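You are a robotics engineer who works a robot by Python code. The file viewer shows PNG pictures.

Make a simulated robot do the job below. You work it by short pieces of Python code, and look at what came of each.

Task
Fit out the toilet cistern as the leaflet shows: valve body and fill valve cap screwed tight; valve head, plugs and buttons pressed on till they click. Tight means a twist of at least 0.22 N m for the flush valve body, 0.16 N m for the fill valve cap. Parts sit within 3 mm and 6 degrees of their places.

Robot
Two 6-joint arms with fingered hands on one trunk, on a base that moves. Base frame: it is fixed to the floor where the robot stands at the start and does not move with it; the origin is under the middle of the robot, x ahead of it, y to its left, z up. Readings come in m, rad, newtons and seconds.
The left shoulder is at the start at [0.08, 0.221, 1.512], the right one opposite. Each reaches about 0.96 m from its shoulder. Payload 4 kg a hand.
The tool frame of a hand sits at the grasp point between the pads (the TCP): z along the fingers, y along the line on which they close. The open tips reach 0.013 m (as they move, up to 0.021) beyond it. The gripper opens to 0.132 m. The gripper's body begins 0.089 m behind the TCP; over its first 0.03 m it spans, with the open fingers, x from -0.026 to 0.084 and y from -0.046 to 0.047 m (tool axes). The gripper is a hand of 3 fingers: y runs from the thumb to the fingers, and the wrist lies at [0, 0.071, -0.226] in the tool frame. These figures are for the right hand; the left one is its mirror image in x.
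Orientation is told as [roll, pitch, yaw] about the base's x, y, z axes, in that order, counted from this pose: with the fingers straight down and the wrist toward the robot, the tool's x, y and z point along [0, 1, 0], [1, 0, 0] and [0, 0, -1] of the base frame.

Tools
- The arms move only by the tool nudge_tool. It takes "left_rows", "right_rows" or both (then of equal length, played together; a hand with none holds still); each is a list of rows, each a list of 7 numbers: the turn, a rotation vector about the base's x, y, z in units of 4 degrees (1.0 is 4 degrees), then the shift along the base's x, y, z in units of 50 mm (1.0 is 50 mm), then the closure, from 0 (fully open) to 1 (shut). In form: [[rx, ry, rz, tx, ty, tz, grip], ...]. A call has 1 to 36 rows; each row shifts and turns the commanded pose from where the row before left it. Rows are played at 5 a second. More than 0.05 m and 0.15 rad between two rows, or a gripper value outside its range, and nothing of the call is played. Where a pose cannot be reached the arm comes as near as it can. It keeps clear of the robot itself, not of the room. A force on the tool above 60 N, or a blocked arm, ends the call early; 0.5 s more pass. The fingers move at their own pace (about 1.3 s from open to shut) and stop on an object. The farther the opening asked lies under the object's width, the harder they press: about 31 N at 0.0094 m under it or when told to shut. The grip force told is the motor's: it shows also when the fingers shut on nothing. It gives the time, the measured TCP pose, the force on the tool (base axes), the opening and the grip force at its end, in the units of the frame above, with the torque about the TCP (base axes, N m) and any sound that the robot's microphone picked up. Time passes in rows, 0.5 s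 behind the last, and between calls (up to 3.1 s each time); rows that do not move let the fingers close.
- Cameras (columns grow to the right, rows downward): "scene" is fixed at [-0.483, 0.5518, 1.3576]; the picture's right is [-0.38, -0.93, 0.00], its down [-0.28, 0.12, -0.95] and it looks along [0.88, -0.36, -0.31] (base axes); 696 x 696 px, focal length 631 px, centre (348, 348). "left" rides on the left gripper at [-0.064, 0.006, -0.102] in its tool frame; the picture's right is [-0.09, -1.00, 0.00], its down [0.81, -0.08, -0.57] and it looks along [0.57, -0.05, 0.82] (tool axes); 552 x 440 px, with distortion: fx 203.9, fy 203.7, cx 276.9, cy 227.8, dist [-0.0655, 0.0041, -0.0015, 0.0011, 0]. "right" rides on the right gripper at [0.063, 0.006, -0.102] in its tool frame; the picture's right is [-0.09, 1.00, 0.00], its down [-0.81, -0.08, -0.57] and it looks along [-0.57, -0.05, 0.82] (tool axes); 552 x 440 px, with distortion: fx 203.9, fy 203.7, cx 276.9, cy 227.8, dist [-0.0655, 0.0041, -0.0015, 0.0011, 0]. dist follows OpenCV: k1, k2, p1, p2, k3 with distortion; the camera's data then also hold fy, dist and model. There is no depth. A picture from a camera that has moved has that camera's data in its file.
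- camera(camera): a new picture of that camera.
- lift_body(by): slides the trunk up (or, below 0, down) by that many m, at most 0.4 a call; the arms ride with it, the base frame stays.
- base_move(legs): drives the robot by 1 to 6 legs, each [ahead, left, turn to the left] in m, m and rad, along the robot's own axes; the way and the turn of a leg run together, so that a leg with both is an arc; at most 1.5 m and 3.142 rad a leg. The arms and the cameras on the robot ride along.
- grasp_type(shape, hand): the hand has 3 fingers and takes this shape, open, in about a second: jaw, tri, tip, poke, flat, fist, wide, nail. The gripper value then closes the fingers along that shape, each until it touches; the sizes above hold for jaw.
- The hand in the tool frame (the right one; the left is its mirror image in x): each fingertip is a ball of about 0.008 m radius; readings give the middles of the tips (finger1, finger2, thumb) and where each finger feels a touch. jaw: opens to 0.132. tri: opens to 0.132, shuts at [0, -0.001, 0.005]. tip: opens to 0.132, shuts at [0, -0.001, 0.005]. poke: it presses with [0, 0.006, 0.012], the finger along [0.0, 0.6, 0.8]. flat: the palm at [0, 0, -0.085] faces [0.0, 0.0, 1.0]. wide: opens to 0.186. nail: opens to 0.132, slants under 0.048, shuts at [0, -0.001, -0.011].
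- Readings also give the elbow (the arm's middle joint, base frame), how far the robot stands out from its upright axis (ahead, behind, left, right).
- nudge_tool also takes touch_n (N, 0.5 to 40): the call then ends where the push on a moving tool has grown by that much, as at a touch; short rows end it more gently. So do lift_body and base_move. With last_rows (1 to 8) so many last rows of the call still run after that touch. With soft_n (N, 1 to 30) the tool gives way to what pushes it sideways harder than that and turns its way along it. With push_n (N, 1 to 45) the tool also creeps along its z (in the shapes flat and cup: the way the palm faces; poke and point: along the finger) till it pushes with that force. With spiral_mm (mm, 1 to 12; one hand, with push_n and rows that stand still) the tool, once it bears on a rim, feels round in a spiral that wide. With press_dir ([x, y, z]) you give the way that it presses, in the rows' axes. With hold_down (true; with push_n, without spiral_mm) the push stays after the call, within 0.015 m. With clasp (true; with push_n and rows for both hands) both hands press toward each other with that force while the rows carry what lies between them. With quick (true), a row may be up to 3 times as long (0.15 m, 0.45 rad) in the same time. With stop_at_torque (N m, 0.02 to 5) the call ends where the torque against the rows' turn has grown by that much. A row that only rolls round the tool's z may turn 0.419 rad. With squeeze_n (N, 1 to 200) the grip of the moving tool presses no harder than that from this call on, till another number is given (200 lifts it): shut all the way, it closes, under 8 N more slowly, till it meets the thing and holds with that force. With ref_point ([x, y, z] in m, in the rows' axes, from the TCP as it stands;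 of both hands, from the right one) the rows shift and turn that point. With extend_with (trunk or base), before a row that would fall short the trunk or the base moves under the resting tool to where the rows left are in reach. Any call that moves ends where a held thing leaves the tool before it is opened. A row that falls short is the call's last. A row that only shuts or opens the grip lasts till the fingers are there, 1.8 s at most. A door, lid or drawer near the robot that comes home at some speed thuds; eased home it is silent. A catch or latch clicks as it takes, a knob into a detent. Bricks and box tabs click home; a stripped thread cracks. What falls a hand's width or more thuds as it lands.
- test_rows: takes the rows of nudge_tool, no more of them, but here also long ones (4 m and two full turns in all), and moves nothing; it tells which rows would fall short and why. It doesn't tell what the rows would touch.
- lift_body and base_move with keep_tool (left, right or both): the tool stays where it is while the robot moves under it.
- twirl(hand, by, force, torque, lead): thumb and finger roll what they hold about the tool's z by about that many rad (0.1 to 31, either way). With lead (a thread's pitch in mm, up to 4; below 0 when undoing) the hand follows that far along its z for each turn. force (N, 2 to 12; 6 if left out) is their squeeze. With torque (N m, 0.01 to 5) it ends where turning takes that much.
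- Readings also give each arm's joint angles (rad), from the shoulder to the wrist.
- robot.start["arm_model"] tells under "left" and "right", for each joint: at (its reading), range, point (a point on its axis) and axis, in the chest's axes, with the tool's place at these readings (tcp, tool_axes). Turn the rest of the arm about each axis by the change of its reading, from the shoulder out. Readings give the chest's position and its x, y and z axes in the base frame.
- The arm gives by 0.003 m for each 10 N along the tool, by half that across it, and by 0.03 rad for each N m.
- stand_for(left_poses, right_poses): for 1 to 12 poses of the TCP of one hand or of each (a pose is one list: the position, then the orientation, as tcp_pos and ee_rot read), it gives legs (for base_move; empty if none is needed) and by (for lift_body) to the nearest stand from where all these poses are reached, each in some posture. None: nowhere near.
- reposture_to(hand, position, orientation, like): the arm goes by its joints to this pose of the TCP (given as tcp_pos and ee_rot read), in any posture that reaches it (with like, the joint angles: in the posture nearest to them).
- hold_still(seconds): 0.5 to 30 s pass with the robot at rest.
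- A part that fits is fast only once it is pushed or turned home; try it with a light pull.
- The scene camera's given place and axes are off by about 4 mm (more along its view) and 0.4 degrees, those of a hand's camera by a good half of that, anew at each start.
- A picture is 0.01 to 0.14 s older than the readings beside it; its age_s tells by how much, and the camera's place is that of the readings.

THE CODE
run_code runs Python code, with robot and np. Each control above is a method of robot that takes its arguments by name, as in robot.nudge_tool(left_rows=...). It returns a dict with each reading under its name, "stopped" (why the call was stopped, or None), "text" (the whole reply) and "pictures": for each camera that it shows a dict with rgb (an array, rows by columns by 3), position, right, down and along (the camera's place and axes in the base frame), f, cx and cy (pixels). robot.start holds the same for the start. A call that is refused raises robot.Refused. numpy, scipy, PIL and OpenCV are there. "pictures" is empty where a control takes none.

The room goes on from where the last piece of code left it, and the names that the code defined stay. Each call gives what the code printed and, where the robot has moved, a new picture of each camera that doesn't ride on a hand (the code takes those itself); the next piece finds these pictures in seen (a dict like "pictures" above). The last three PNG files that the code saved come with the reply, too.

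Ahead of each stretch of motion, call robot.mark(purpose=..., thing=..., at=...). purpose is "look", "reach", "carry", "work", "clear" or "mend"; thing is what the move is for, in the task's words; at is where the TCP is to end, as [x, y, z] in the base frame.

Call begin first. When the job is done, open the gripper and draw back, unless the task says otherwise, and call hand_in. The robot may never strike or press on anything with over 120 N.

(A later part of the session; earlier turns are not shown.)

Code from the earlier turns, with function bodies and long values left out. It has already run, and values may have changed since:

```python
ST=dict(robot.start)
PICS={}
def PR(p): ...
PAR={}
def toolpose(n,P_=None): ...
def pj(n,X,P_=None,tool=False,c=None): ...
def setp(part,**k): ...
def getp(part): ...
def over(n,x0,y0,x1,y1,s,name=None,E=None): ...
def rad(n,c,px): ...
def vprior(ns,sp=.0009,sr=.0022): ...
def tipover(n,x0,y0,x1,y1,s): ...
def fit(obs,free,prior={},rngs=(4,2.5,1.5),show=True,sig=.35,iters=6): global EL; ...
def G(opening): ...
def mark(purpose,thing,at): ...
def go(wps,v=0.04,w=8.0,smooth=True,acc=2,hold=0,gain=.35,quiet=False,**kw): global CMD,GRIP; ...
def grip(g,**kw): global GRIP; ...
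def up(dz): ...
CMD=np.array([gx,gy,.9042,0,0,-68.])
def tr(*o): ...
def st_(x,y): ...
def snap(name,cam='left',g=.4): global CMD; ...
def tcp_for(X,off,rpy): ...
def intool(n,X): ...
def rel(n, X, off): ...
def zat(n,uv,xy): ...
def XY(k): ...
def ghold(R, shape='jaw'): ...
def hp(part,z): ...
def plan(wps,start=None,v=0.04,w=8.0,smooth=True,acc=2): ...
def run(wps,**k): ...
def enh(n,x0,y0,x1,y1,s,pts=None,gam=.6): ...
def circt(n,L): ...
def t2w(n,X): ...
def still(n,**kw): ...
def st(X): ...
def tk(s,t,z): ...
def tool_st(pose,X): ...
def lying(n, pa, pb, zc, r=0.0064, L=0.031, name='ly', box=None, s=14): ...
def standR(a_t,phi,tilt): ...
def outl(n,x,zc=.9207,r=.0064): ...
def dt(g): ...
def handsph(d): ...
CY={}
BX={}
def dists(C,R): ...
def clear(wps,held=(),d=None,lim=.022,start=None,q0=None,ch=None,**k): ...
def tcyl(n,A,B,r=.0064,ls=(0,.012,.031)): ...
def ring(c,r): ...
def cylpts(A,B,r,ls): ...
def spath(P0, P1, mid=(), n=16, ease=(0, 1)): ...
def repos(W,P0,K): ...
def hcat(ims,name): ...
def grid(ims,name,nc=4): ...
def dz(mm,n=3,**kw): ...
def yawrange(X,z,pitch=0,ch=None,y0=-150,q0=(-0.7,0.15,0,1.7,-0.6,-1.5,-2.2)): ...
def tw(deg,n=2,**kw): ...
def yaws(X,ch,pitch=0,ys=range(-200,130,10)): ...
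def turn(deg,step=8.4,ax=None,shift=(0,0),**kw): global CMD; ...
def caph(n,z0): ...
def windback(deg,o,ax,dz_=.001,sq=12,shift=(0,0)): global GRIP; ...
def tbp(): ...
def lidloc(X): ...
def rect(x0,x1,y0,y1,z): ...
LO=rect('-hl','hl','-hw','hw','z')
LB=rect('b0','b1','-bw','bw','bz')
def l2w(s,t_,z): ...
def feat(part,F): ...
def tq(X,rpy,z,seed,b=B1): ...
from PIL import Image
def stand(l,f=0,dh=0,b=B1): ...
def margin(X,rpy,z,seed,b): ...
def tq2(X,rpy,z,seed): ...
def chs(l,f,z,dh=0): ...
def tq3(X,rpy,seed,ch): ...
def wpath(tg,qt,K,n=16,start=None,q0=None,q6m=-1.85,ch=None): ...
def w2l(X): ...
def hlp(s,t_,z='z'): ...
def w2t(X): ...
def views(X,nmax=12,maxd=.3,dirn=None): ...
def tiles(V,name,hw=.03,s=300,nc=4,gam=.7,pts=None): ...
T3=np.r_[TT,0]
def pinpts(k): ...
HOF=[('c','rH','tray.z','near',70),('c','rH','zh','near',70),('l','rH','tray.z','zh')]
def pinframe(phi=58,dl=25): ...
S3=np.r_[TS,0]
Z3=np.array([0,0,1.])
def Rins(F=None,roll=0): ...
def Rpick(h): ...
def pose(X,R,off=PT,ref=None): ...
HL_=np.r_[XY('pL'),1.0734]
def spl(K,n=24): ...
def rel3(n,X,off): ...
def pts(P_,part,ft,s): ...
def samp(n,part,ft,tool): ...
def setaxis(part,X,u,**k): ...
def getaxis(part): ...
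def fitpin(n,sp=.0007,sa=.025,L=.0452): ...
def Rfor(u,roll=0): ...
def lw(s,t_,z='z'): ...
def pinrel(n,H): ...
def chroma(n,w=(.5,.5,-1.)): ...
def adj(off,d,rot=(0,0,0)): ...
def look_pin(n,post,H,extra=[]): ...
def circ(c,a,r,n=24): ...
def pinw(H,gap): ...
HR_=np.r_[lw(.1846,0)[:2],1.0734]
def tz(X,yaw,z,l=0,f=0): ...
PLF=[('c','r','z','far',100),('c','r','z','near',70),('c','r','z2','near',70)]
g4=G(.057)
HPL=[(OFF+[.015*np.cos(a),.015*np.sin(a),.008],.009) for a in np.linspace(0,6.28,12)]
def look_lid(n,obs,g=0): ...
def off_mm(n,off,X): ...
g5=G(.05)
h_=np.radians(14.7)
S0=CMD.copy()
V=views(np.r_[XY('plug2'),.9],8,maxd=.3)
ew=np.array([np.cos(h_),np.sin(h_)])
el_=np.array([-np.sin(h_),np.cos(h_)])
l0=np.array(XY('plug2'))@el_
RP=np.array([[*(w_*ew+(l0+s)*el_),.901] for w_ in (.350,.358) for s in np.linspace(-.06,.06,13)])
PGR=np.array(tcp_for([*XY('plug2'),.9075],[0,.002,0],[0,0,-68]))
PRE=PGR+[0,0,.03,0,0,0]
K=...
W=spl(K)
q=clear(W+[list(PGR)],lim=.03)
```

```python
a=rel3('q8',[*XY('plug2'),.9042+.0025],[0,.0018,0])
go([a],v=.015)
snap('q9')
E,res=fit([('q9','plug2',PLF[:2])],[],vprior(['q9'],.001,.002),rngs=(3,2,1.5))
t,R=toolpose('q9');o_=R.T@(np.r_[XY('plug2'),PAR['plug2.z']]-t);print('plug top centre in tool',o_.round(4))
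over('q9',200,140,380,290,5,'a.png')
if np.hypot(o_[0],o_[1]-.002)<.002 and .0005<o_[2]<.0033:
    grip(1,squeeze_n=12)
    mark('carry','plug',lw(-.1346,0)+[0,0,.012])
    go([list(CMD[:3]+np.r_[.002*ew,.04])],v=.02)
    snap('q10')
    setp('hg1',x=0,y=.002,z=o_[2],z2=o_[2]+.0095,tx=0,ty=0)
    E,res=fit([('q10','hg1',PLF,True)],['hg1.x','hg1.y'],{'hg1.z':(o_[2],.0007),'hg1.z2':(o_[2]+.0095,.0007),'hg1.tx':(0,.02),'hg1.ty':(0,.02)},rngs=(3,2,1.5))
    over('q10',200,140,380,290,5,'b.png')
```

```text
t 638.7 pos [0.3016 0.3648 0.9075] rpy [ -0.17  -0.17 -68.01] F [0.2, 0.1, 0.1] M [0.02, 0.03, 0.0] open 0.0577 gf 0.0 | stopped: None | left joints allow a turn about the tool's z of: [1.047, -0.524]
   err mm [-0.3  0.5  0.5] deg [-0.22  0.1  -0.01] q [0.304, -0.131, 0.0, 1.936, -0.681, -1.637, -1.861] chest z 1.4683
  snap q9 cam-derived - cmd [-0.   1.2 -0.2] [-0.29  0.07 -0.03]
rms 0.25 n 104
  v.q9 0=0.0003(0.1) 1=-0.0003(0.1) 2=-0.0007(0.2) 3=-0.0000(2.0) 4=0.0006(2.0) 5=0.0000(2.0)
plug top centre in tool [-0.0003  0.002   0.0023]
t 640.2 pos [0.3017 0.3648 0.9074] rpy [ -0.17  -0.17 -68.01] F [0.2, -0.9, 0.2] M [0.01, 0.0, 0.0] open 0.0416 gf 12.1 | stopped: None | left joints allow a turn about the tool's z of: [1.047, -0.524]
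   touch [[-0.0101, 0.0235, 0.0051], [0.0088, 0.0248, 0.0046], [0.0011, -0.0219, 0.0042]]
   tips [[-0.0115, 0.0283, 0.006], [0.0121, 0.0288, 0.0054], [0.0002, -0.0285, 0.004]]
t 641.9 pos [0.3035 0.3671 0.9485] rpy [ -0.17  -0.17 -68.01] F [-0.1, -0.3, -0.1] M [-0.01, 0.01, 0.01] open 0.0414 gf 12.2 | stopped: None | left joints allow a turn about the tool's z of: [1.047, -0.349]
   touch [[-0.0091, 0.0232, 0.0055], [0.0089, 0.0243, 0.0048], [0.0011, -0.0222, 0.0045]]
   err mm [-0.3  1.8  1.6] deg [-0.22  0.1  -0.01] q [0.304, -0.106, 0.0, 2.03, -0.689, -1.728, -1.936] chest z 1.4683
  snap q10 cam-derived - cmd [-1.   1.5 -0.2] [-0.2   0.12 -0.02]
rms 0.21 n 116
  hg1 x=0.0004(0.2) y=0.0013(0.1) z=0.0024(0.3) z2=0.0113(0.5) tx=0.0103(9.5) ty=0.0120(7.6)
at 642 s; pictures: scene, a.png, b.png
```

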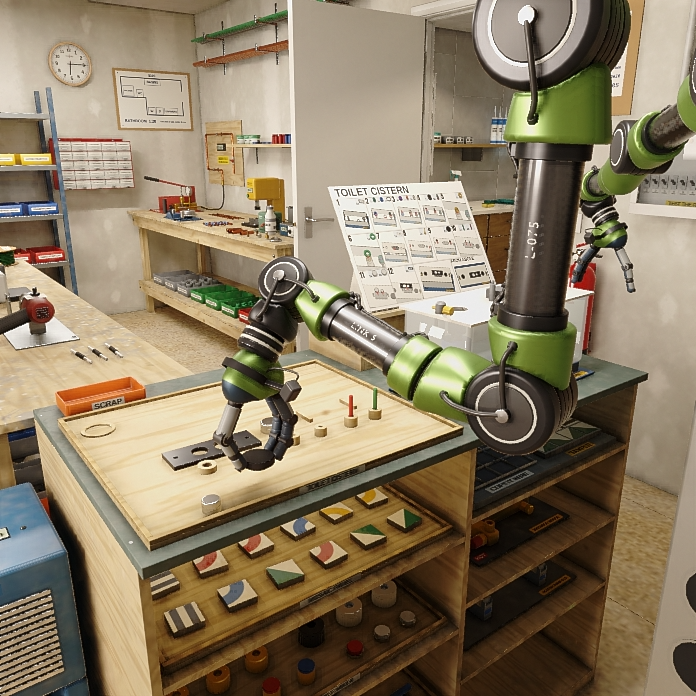

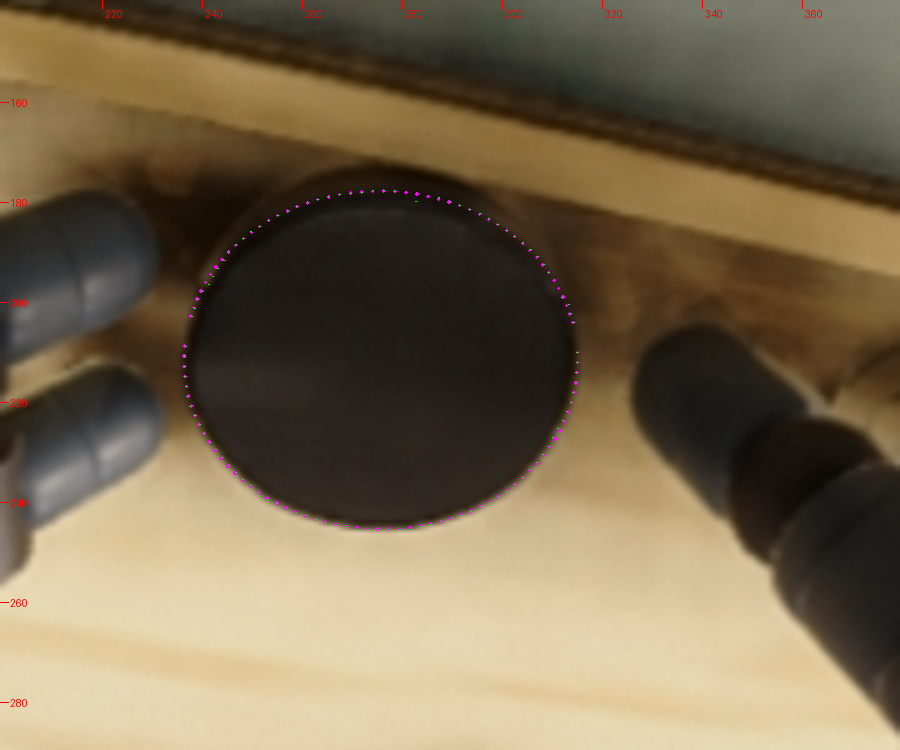

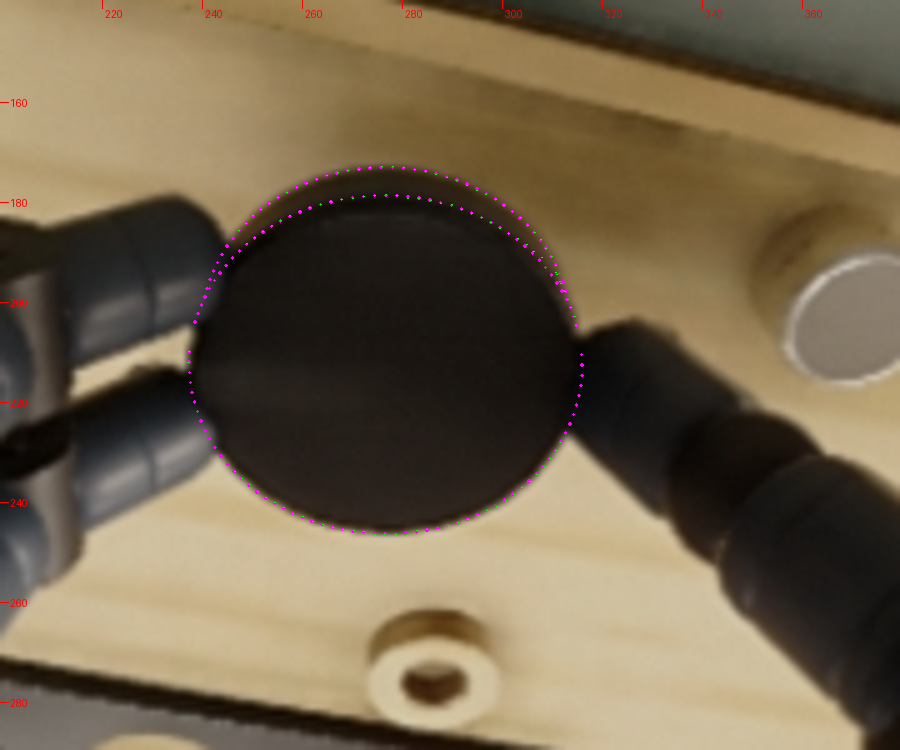

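```python
CY.pop('plug2',None)
ob=hp('hg1',.015);OFF=np.r_[ob[:2],0]
HV=np.array(tcp_for(np.r_[XY('wH1'),1.108],OFF,[0,0,-164]))
K=[list(CMD),[.39,.27,1.02,0,0,-100],[.47,.09,1.125,0,0,-145],list(HV+[-.008,.03,.025,0,0,3]),list(HV)]
W=spl(K);q=clear(W+[list(HV-[0,0,.028,0,0,0])],held=HPL,d=.029,lim=.04);print(q)
run(W)
snap('q11',g=.4)
n='q11'
OL=[('lw',[LO[0],LO[2],LO[3],LB[0],LB[2],LB[3]]),('pL',[('c','rt','z','all'),('c','r','zc','all')])]
E,res=fit([(n,k,f) for k,f in OL]+[(n,'wH1',[('c','r','z','near',35)])],[],vprior([n],.0012,.002),rngs=(2.5,1.5))
E1,res=fit([(n,'hg1',PLF,True)],['hg1.x','hg1.y'],{'hg1.z':(.0023,.0005),'hg1.z2':(.0115,.0005),'hg1.tx':(0,.02),'hg1.ty':(0,.02)},rngs=(2,1.5))
ob=hp('hg1',.015);d=off_mm(n,ob,np.r_[XY('wH1'),1.0653])
over(n,130,40,420,330,3,'a.png',E=E+E1)
```

```text
clear: {'tank': (-2, 1.0), 'postL': (16, 0.93), 'pinL': (19, 0.97), 'rimF': (32, 0.0), 'tray': (40, 0.0)} ik err 0.0 q4min 1.84 q6 -1.88 q7 -2.63 -1.93 rows 19
[-0.7753  0.3707  0.      1.8361 -0.4753 -1.6625 -2.5292]
t 646.0 pos [ 0.5229 -0.0886  1.1075] rpy [   0.     -0.17 -164.04] F [0.1, -0.6, -0.2] M [-0.02, 0.01, 0.0] open 0.0413 gf 12.4 | stopped: None | left joints allow a turn about the tool's z of: [0.524, -0.524]
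   touch [[-0.0107, 0.0228, 0.0039], [0.0089, 0.0238, 0.0057], [0.0006, -0.0221, 0.0044]]
   err mm [-0.6 -0.8 -0.5] deg [-0.05  0.17 -0.04] q [-0.782, 0.407, 0.0, 1.881, -0.483, -1.735, -2.56] chest z 1.4678
  snap q11 cam-derived - cmd [ 0.1 -1.  -1. ] [-0.04  0.08 -0.17]
rms 0.39 n 224
  v.q11 0=-0.0001(0.1) 1=-0.0008(0.1) 2=-0.0006(0.2) 3=-0.0025(1.3) 4=0.0003(1.6) 5=0.0032(0.6)
rms 0.32 n 113
  hg1 x=0.0002(0.1) y=0.0012(0.1) z=0.0021(0.3) z2=0.0118(0.4) tx=0.0088(9.3) ty=0.0092(7.7)
offset (right, ahead, up) mm [ 1.2 -0.5 26.5]
at 646 s; pictures: scene, a.png
```

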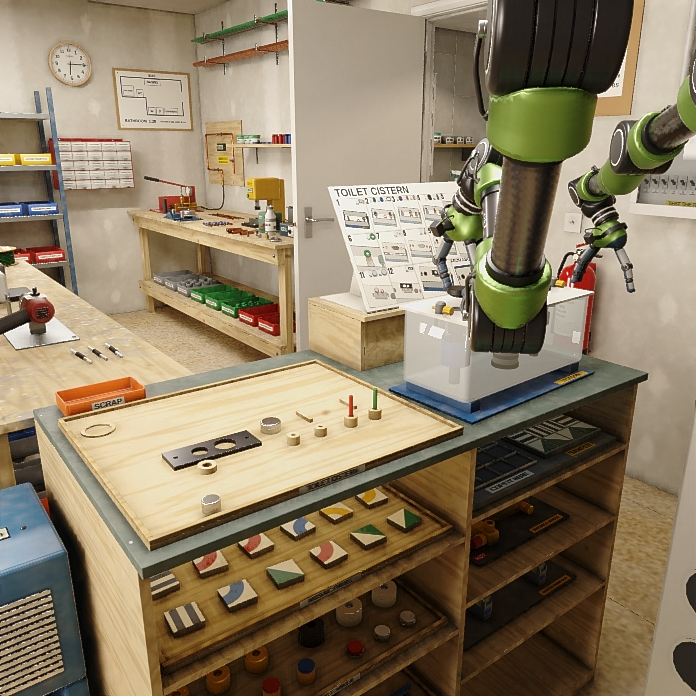

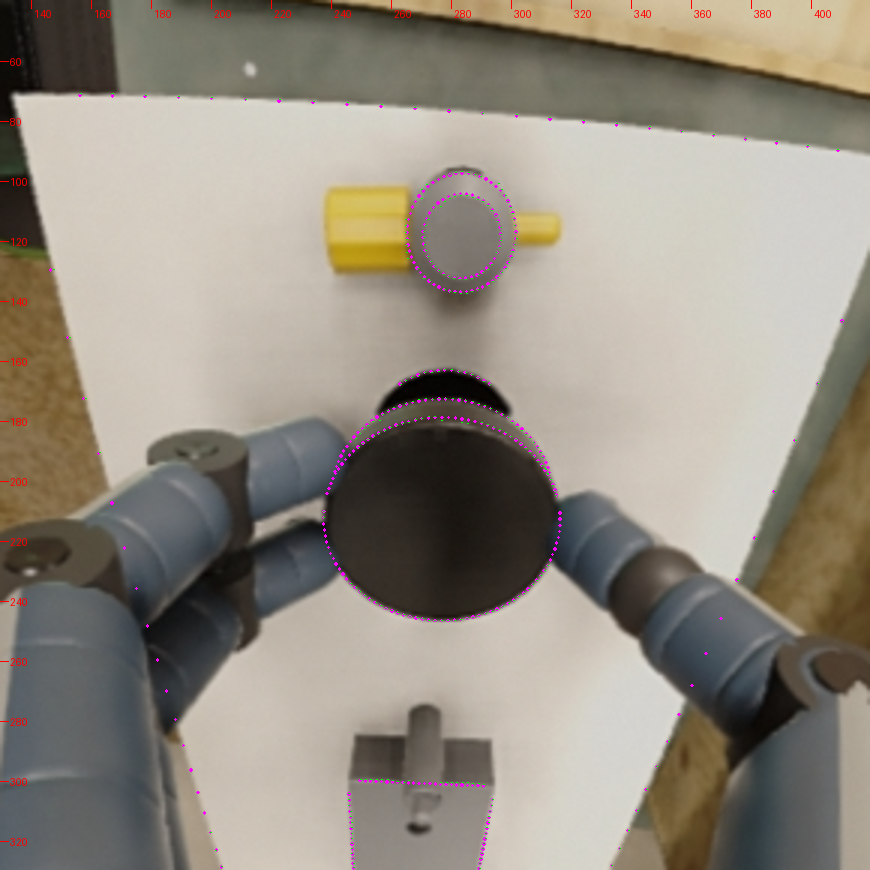

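```python
def fitworldpin(ns,H,part):
    setaxis(part,H-.0255*T3,T3,r=.0077,rs=.0029,rt=.0021,L=.045,La=.038,Lb=.044,Lh=.014,L0=.001)
    g=getp(part)
    E,res=fit([(n,part,[('l','r','L0','Lh'),('l','rs','La','Lb'),('c','r',0,'near',60),('c','rt','L','near',60)]) for n in ns],[part+'.r',part+'.rs'],{part+'.x':(g['x'],.003),part+'.y':(g['y'],.003),part+'.dz':(g['dz'],.0005),part+'.tx':(g['tx'],.1),part+'.ty':(g['ty'],.1)},rngs=(3,2,1.5),show=False)
    X,u=getaxis(part);print(part,'end face from hole (right,ahead,up)',((X-H)@np.array([S3,T3,Z3]).T*1e3).round(1),'axis (right,up) deg',np.degrees([u@S3,u[2]]).round(1));return E
E=fitworldpin(['q11','e8'],HL_,'wpL');a1=over('q11',225,85,330,150,7,E=E)
E=fitworldpin(['q5','q7','e18'],HR_,'wpR');hcat([a1,over('q5',225,240,330,305,7,E=E)],'b.png')
go([rel3('q11',np.r_[XY('wH1'),1.0653+.0045],ob)],v=.012,gain=0)
E=look_lid('q12',OL)
d=off_mm('q12',ob,np.r_[XY('wH1'),1.0653])
```

```text
wpL end face from hole (right,ahead,up) [  2.  -25.6  -0.6] axis (right,up) deg [-4.   0.8]
wpR end face from hole (right,ahead,up) [  1.2 -26.1  -0.3] axis (right,up) deg [-2.   1.5]
t 647.3 pos [ 0.5241 -0.0867  1.0843] rpy [   0.     -0.11 -164.04] F [-0.4, 0.9, 0.2] M [-0.01, -0.01, 0.01] open 0.0404 gf 12.3 | stopped: None | left joints allow a turn about the tool's z of: [0.524, -0.698]
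   touch [[-0.0107, 0.021, 0.0055], [0.0094, 0.0244, 0.0053], [0.001, -0.0236, 0.0036]]
   err mm [ 0.5  0.2 -1.3] deg [-0.03  0.11 -0.04] q [-0.778, 0.372, 0.0, 1.861, -0.478, -1.684, -2.536] chest z 1.4678
  snap q12 cam-derived - cmd [-1.1  0.9 -0.2] [ 0.01  0.09 -0.  ]
rms 0.38 n 201
  v.q12 0=0.0000(0.1) 1=-0.0010(0.1) 2=-0.0002(0.2) 3=-0.0005(1.4) 4=0.0004(1.5) 5=0.0025(0.5)
offset (right, ahead, up) mm [-0.8 -0.3  4.9]
at 647 s; pictures: scene, b.png
```

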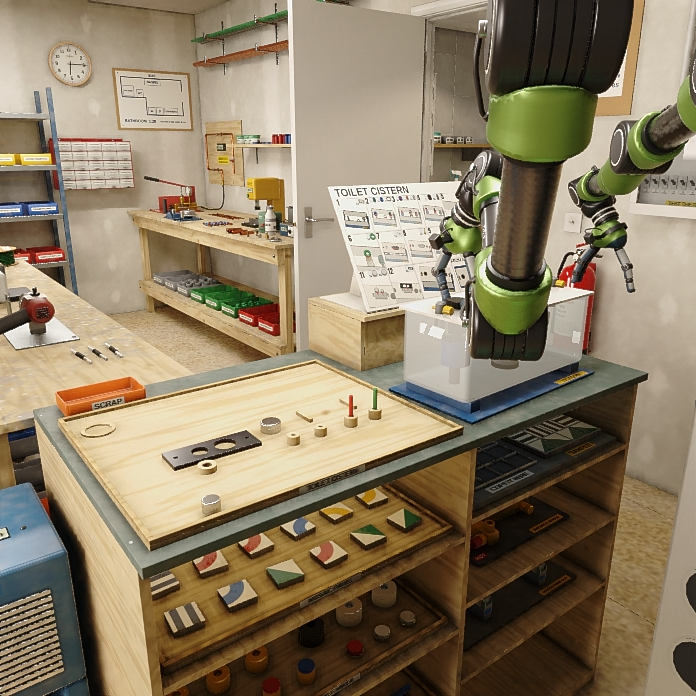

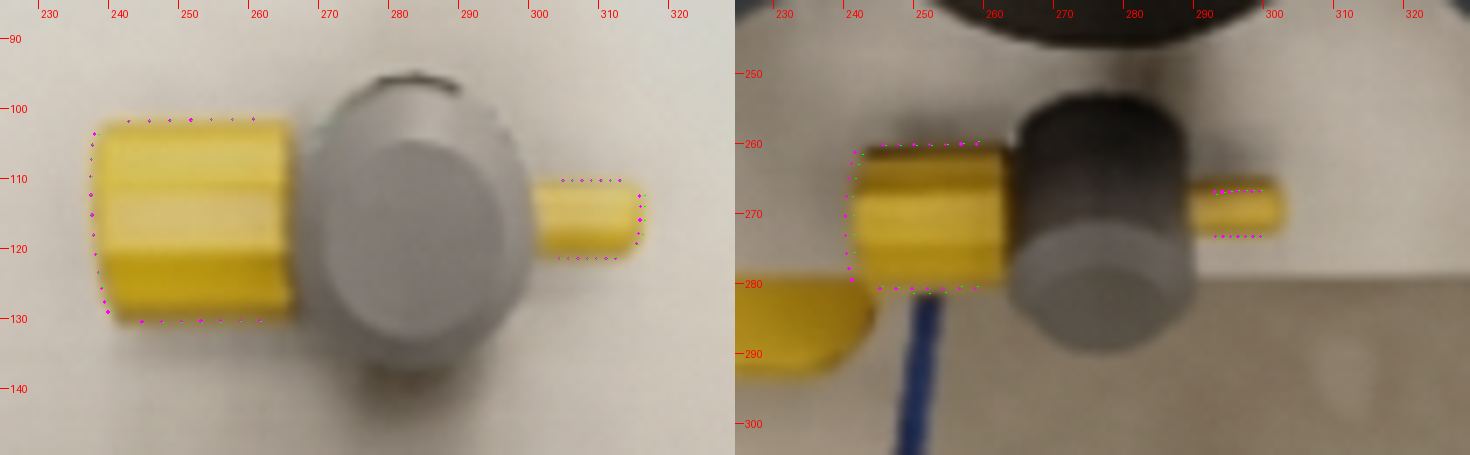

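```python
mark('work','plug',np.r_[CMD[:2],1.078])
a=CMD[:3]+.0007*S3+.0002*T3-.002*Z3
r=go([list(a),list(a-.008*Z3)],v=.002,acc=0,gain=0,touch_n=4);print(r.get('heard'))
E=look_lid('q13',OL)
E1,res=fit([('q13','hg1',PLF,True)],['hg1.x','hg1.y'],{'hg1.z':(.0021,.001),'hg1.z2':(.0118,.001),'hg1.tx':(0,.02),'hg1.ty':(0,.02)},rngs=(2,1.5))
d=off_mm('q13',hp('hg1',PAR['hg1.z2']),np.r_[XY('wH1'),1.0653])
if d[2]<.0032 and np.hypot(*d[:2])<.0012:
    go([up(.001)+list(CMD[3:])+[g5]],v=.005,acc=0,hold=1,gain=0)
    NT=np.array([0,ST['left_fingertips'][2][1]-.002,.0147])
    a=CMD[:3].copy();b=a+PR(CMD)@(ob-NT);b[2]=a[2]+.0175
    clear([list(a+[0,0,.0165]),list(b),list(b-[0,0,.008])],lim=.02)
    go([list(a+[0,0,.0165]),list(b)],v=.012,gain=0)
    E=look_lid('q14',OL)
    setp('wp1',x=PAR['wH1.x'],y=PAR['wH1.y'],r=.0237,z=1.077,z2=1.0675,tx=0,ty=0,zp=1.07)
    WP=lambda k,h:{k+'.x':(PAR[h+'.x'],.0005),k+'.y':(PAR[h+'.y'],.0005),k+'.z':(1.076,.003),k+'.z2':(1.067,.003),k+'.tx':(0,.03),k+'.ty':(0,.03)}
    E1,res=fit([('q14','wp1',PLF)],[],WP('wp1','wH1'),rngs=(3,2,1.5))
    d=off_mm('q14',NT,np.r_[XY('wp1'),PAR['wp1.z']])
    over('q14',250,100,420,290,5,'a.png',E=E+E1)
```

```text
t 649.2 pos [ 0.5235 -0.0883  1.0812] rpy [   0.     -0.11 -164.04] F [-1.7, 0.9, -0.3] M [0.02, -0.02, -0.03] open 0.0403 gf 12.4 | stopped: stopped in row 6 (left hand): the force on the tool changed by as much as was asked; the commanded pose now lies on the row's line, as far along as the tool got | left joints allow a turn about the tool's z of: [0.524, -0.698] stopped in row 6 (left hand): the force on the tool changed by as much as was asked; the commanded pose now lies on the row's line, as far along as the tool got
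   touch [[-0.0106, 0.0222, 0.0051], [0.0093, 0.0242, 0.0058], [0.0007, -0.0235, 0.0045]]
None
  snap q13 cam-derived - cmd [-0.4 -0.1 -1.7] [-0.    0.05 -0.05]
rms 0.42 n 222
  v.q13 0=0.0000(0.1) 1=-0.0005(0.1) 2=-0.0010(0.2) 3=-0.0035(1.2) 4=0.0009(1.5) 5=0.0022(0.5)
rms 0.26 n 116
  hg1 x=0.0002(0.2) y=0.0010(0.1) z=0.0025(0.4) z2=0.0111(0.6) tx=-0.0028(9.4) ty=0.0089(8.6)
offset (right, ahead, up) mm [0.1 0.3 2.7]
t 650.3 pos [ 0.5231 -0.0884  1.0814] rpy [   0.     -0.11 -164.04] F [0.6, 0.1, -0.6] M [-0.03, 0.02, 0.02] open 0.0506 gf 0.0 | stopped: None | left joints allow a turn about the tool's z of: [0.524, -0.698]
   err mm [-0.9 -0.9 -0.8] deg [-0.03  0.11 -0.04] q [-0.78, 0.365, 0.0, 1.852, -0.478, -1.672, -2.529] chest z 1.4678
  clear: {'tank': (4, 0.0)} ik err 0.0 q4min 1.84 q6 -1.75 q7 -2.55 -2.52 rows 5
t 652.6 pos [ 0.4888 -0.0973  1.0979] rpy [   0.     -0.11 -164.04] F [0.1, -0.1, -0.4] M [0.03, 0.0, 0.02] open 0.0509 gf 0.0 | stopped: None | left joints allow a turn about the tool's z of: [0.524, -0.524]
   err mm [-0.1  0.6 -1.8] deg [-0.03  0.11 -0.04] q [-0.838, 0.337, 0.0, 1.958, -0.515, -1.761, -2.527] chest z 1.4678
  snap q14 cam-derived - cmd [-0.2  0.8 -2.3] [-0.02  0.13  0.02]
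rms 0.43 n 201
  v.q14 0=0.0004(0.1) 1=-0.0004(0.1) 2=-0.0008(0.2) 3=-0.0013(1.4) 4=0.0007(1.7) 5=0.0027(0.8)
rms 0.37 n 108
  wp1 x=0.5225(0.2) y=-0.0888(0.2) z=1.0766(0.4) z2=1.0667(0.7) tx=0.0129(12.0) ty=0.0164(12.1)
offset (right, ahead, up) mm [-0.6  0.9  6.1]
at 653 s; pictures: scene, a.png
```

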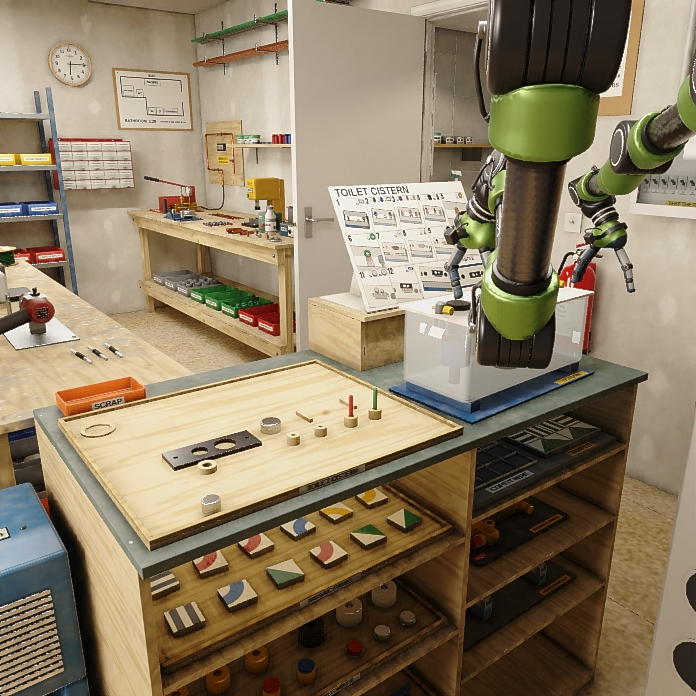

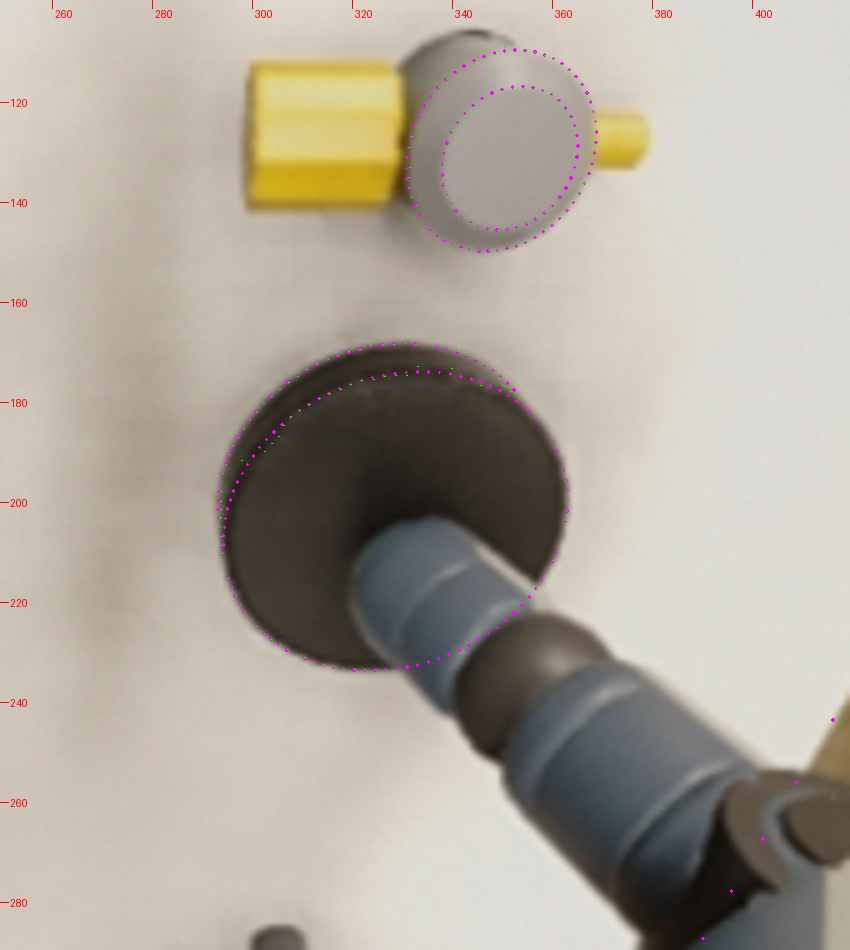

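```python
mark('work','plug',np.r_[CMD[:2],1.090])
r=go([up(-.017)],v=.002,acc=0,gain=0,touch_n=14);print('heard',r.get('heard'))
E=look_lid('q15',OL)
E1,res=fit([('q15','wp1',PLF)],[],WP('wp1','wH1'),rngs=(3,2,1.5))
V=views(np.array([.4638,.158,.92]),8);print([(n,round(d,2),v.round(2)) for d,n,uv,v in V]);tiles(V,'a.png',hw=.035,s=400)
V=views(np.array([.4773,.105,.92]),8);print([(n,round(d,2),v.round(2)) for d,n,uv,v in V]);tiles(V,'b.png',hw=.035,s=400)
```

```text
t 655.2 pos [ 0.4893 -0.0967  1.0894] rpy [   0.23    0.69 -163.58] F [-1.2, -0.3, 2.9] M [0.07, -0.05, 0.03] open 0.0508 gf 0.0 | stopped: stopped in row 9 (left hand): the force on the tool changed by as much as was asked; the commanded pose now lies on the row's line, as far along as the tool got | left joints allow a turn about the tool's z of: [0.524, -0.524] heard: snap stopped in row 9 (left hand): the force on the tool changed by as much as was asked; the commanded pose now lies on the row's line, as far along as the tool got
   touch [None, None, [-0.0024, -0.037, 0.0145]]
heard snap
  snap q15 cam-derived - cmd [ 1.   0.3 -0.2] [-0.01 -0.69  0.33]
rms 0.39 n 206
  v.q15 0=-0.0003(0.1) 1=-0.0005(0.1) 2=0.0004(0.2) 3=-0.0019(1.2) 4=0.0006(1.6) 5=0.0021(0.8)
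rms 0.38 n 114
  wp1 x=0.5225(0.2) y=-0.0885(0.2) z=1.0752(0.3) z2=1.0654(0.6) tx=0.0060(10.2) ty=0.0163(12.0)
[('b1', np.float64(0.13), array([-0.16,  0.22,  0.96])), ('b0', np.float64(0.13), array([-0.17,  0.22,  0.96])), ('f7', np.float64(0.18), array([-0.77, -0.01,  0.64])), ('f6', np.float64(0.18), array([-0.77, -0.01,  0.64])), ('e9', np.float64(0.19), array([0.28, 0.83, 0.49])), ('f2', np.float64(0.19), array([-0.78, -0.03,  0.63])), ('f1', np.float64(0.19), array([-0.78, -0.03,  0.62])), ('c1', np.float64(0.19), array([-0.7, -0.5,  0.5]))]
[('p1', np.float64(0.11), array([-0.45, -0.12,  0.89])), ('y1', np.float64(0.12), array([0.39, 0.28, 0.88])), ('p0', np.float64(0.13), array([-0.36, -0.11,  0.93])), ('y0', np.float64(0.15), array([0.32, 0.22, 0.92])), ('b1', np.float64(0.15), array([-0.22,  0.54,  0.81])), ('b0', np.float64(0.15), array([-0.23,  0.54,  0.81])), ('f7', np.float64(0.2), array([-0.77,  0.26,  0.58])), ('f6', np.float64(0.2), array([-0.77,  0.26,  0.58]))]
at 655 s; pictures: scene, a.png, b.png
```

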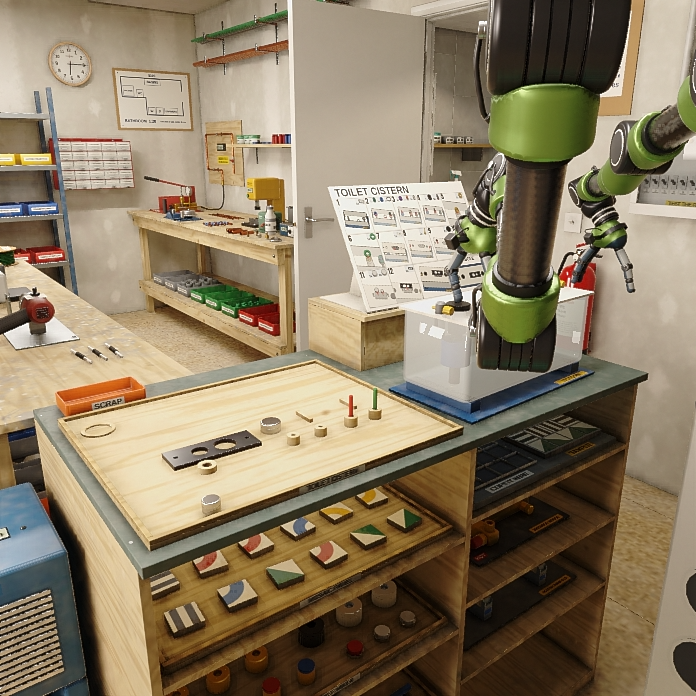

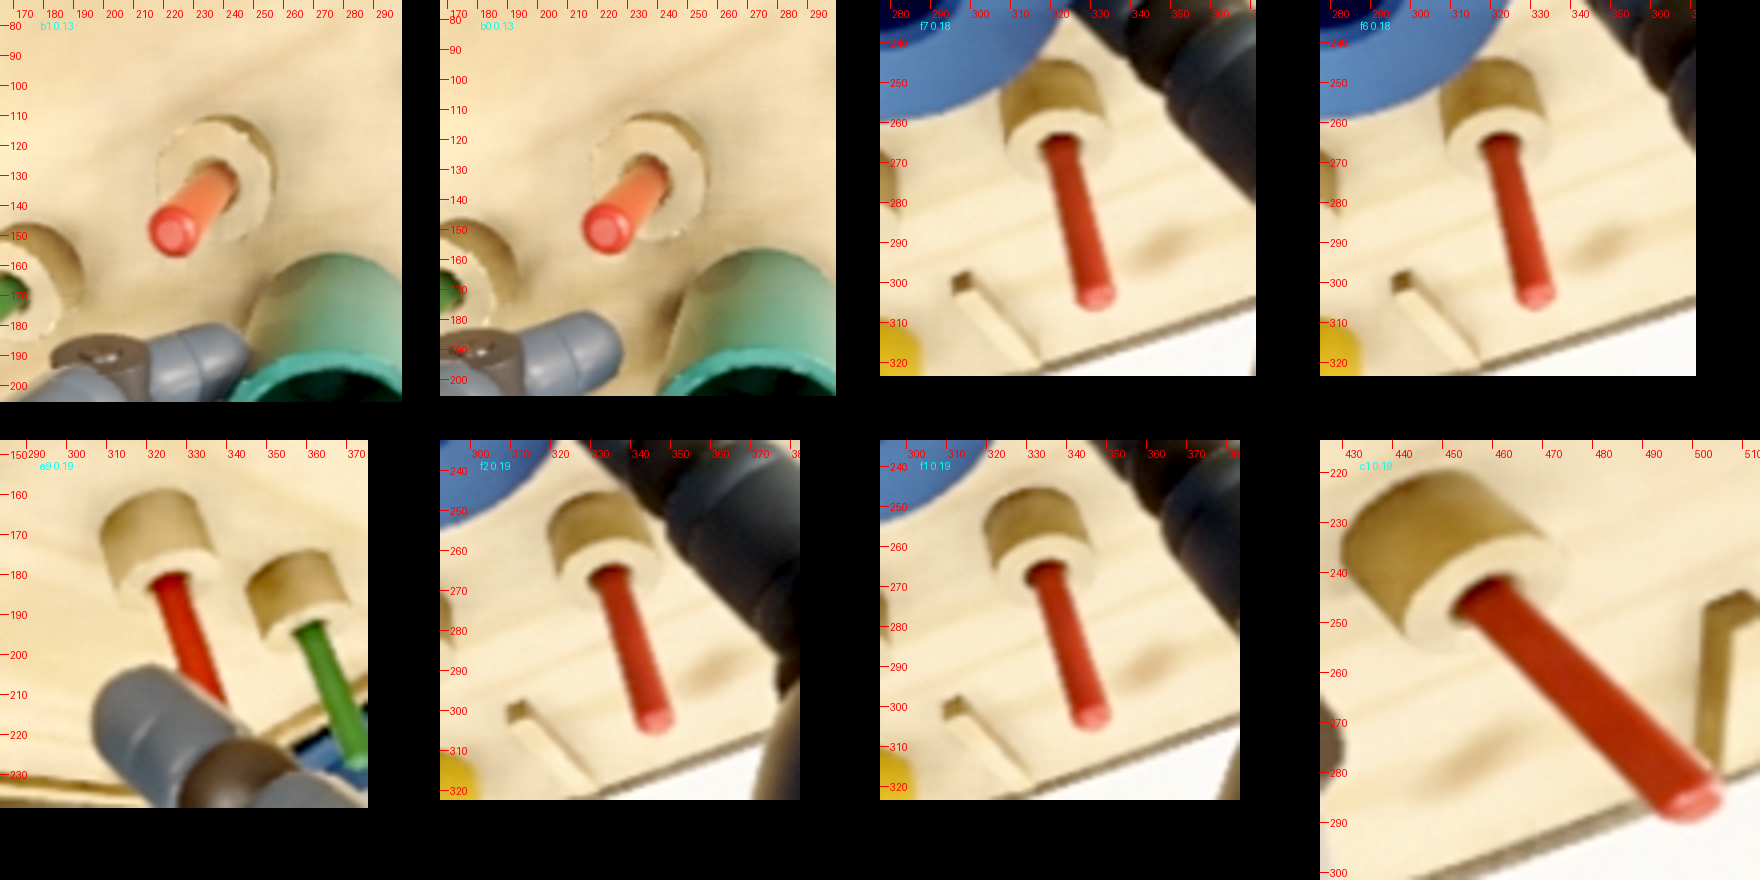

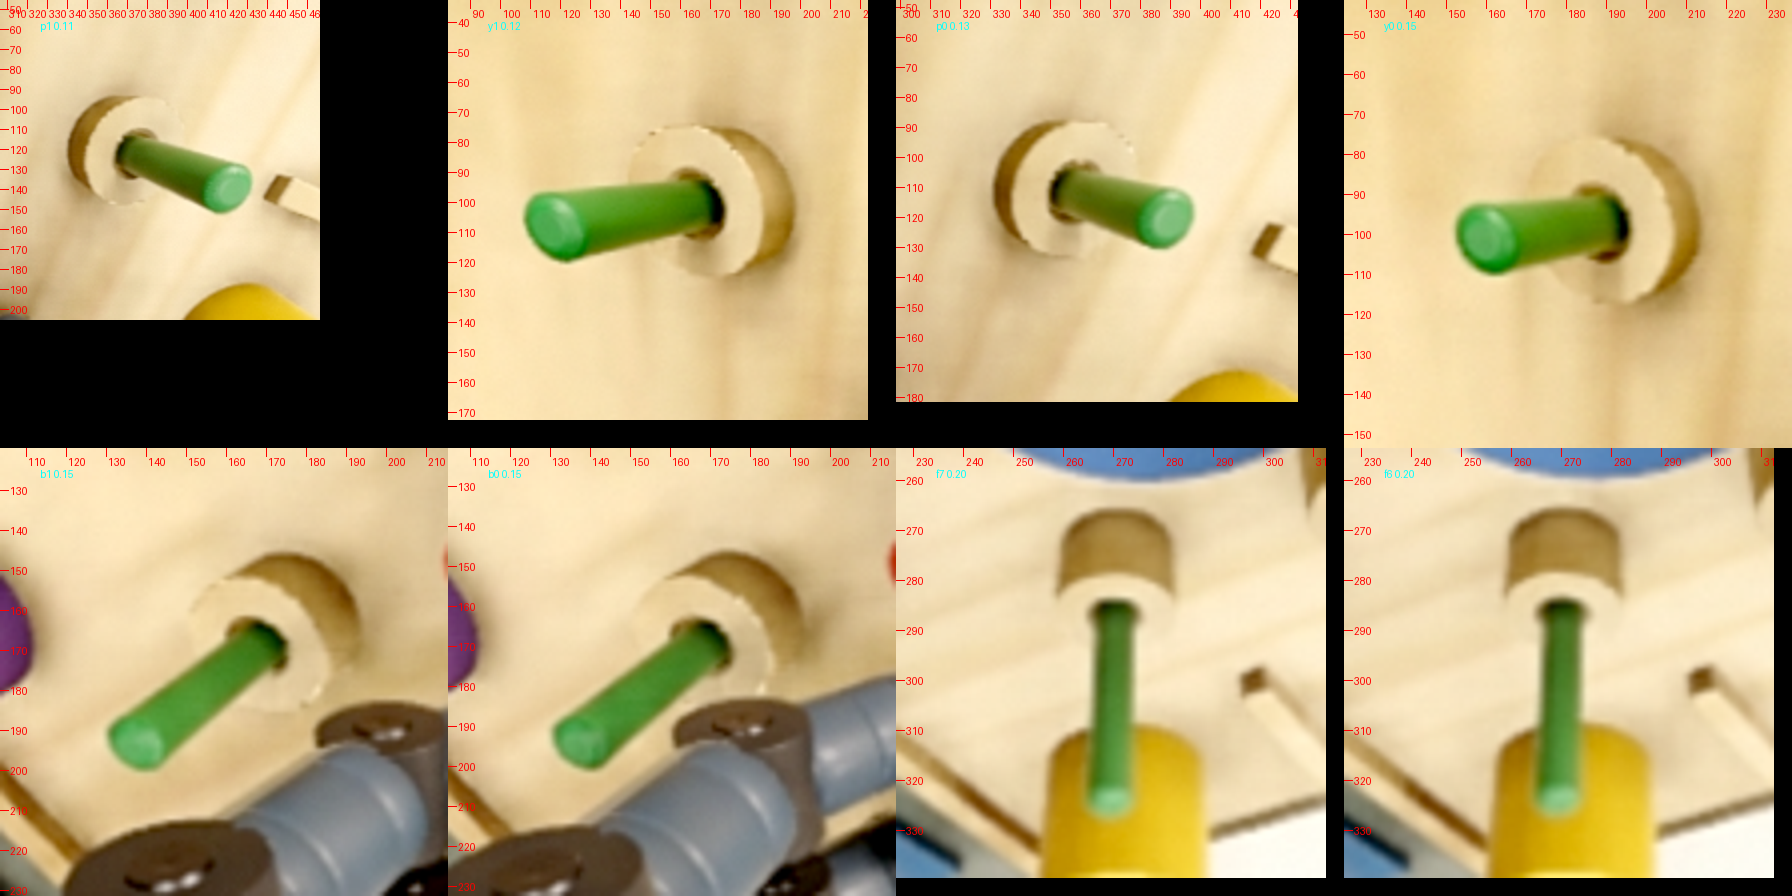

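```python
CY['plugL']=[*XY('wH1'),.024,1.065,1.076]
setp('rd',x=.4638,y=.158,r=.0035,zc=.9435,za=.912,zh=.9052,rH=.0114);setp('gd',x=.4773,y=.105,r=.0035,zc=.9435,za=.912,zh=.9052,rH=.0114)
RF=[('c','r','zc','far',90),('l','r','za','zc')]
o3=[(n,'rd',RF+HOF) for n in ('b0','f2','c1','e0')]+[(n,'gd',RF+HOF) for n in ('p1','y1','p0','y0','b0','f7')]
E,res=fit(o3,[f'{k}.{a}' for k in ('rd','gd') for a in ('x','y','zc','r','zh','rH')],vprior(sorted({o[0] for o in o3}),.0008,.002),rngs=(3,2,1.5))
ims=[]
for n,k,_ in o3:
    uv=pj(n,np.array([np.r_[XY(k),.925]]))[0];x0=int(np.clip(uv[0]-50,0,452));y0=int(np.clip(uv[1]-50,0,340));ims.append(over(n,x0,y0,x0+100,y0+100,4))
grid(ims,'a.png',4)
im=Image.fromarray(PICS['lb']['rgb']).crop((270,35,390,165)).rotate(-90,expand=True).resize((1040,960),Image.LANCZOS);im.save('b.png')
im=Image.fromarray(PICS['lc']['rgb']).crop((340,40,480,240)).rotate(-90,expand=True).resize((1400,980),Image.LANCZOS);im.save('c.png')
```

```text
rms 0.31 n 927
  rd x=0.4630(0.3) y=0.1579(0.3) zc=0.9463(0.3) r=0.0037(0.0) zh=0.9072(0.2) rH=0.0119(0.1)
  gd x=0.4767(0.3) y=0.1049(0.3) zc=0.9460(0.2) r=0.0038(0.0) zh=0.9072(0.2) rH=0.0118(0.1)
at 655 s; pictures: a.png, b.png, c.png
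```

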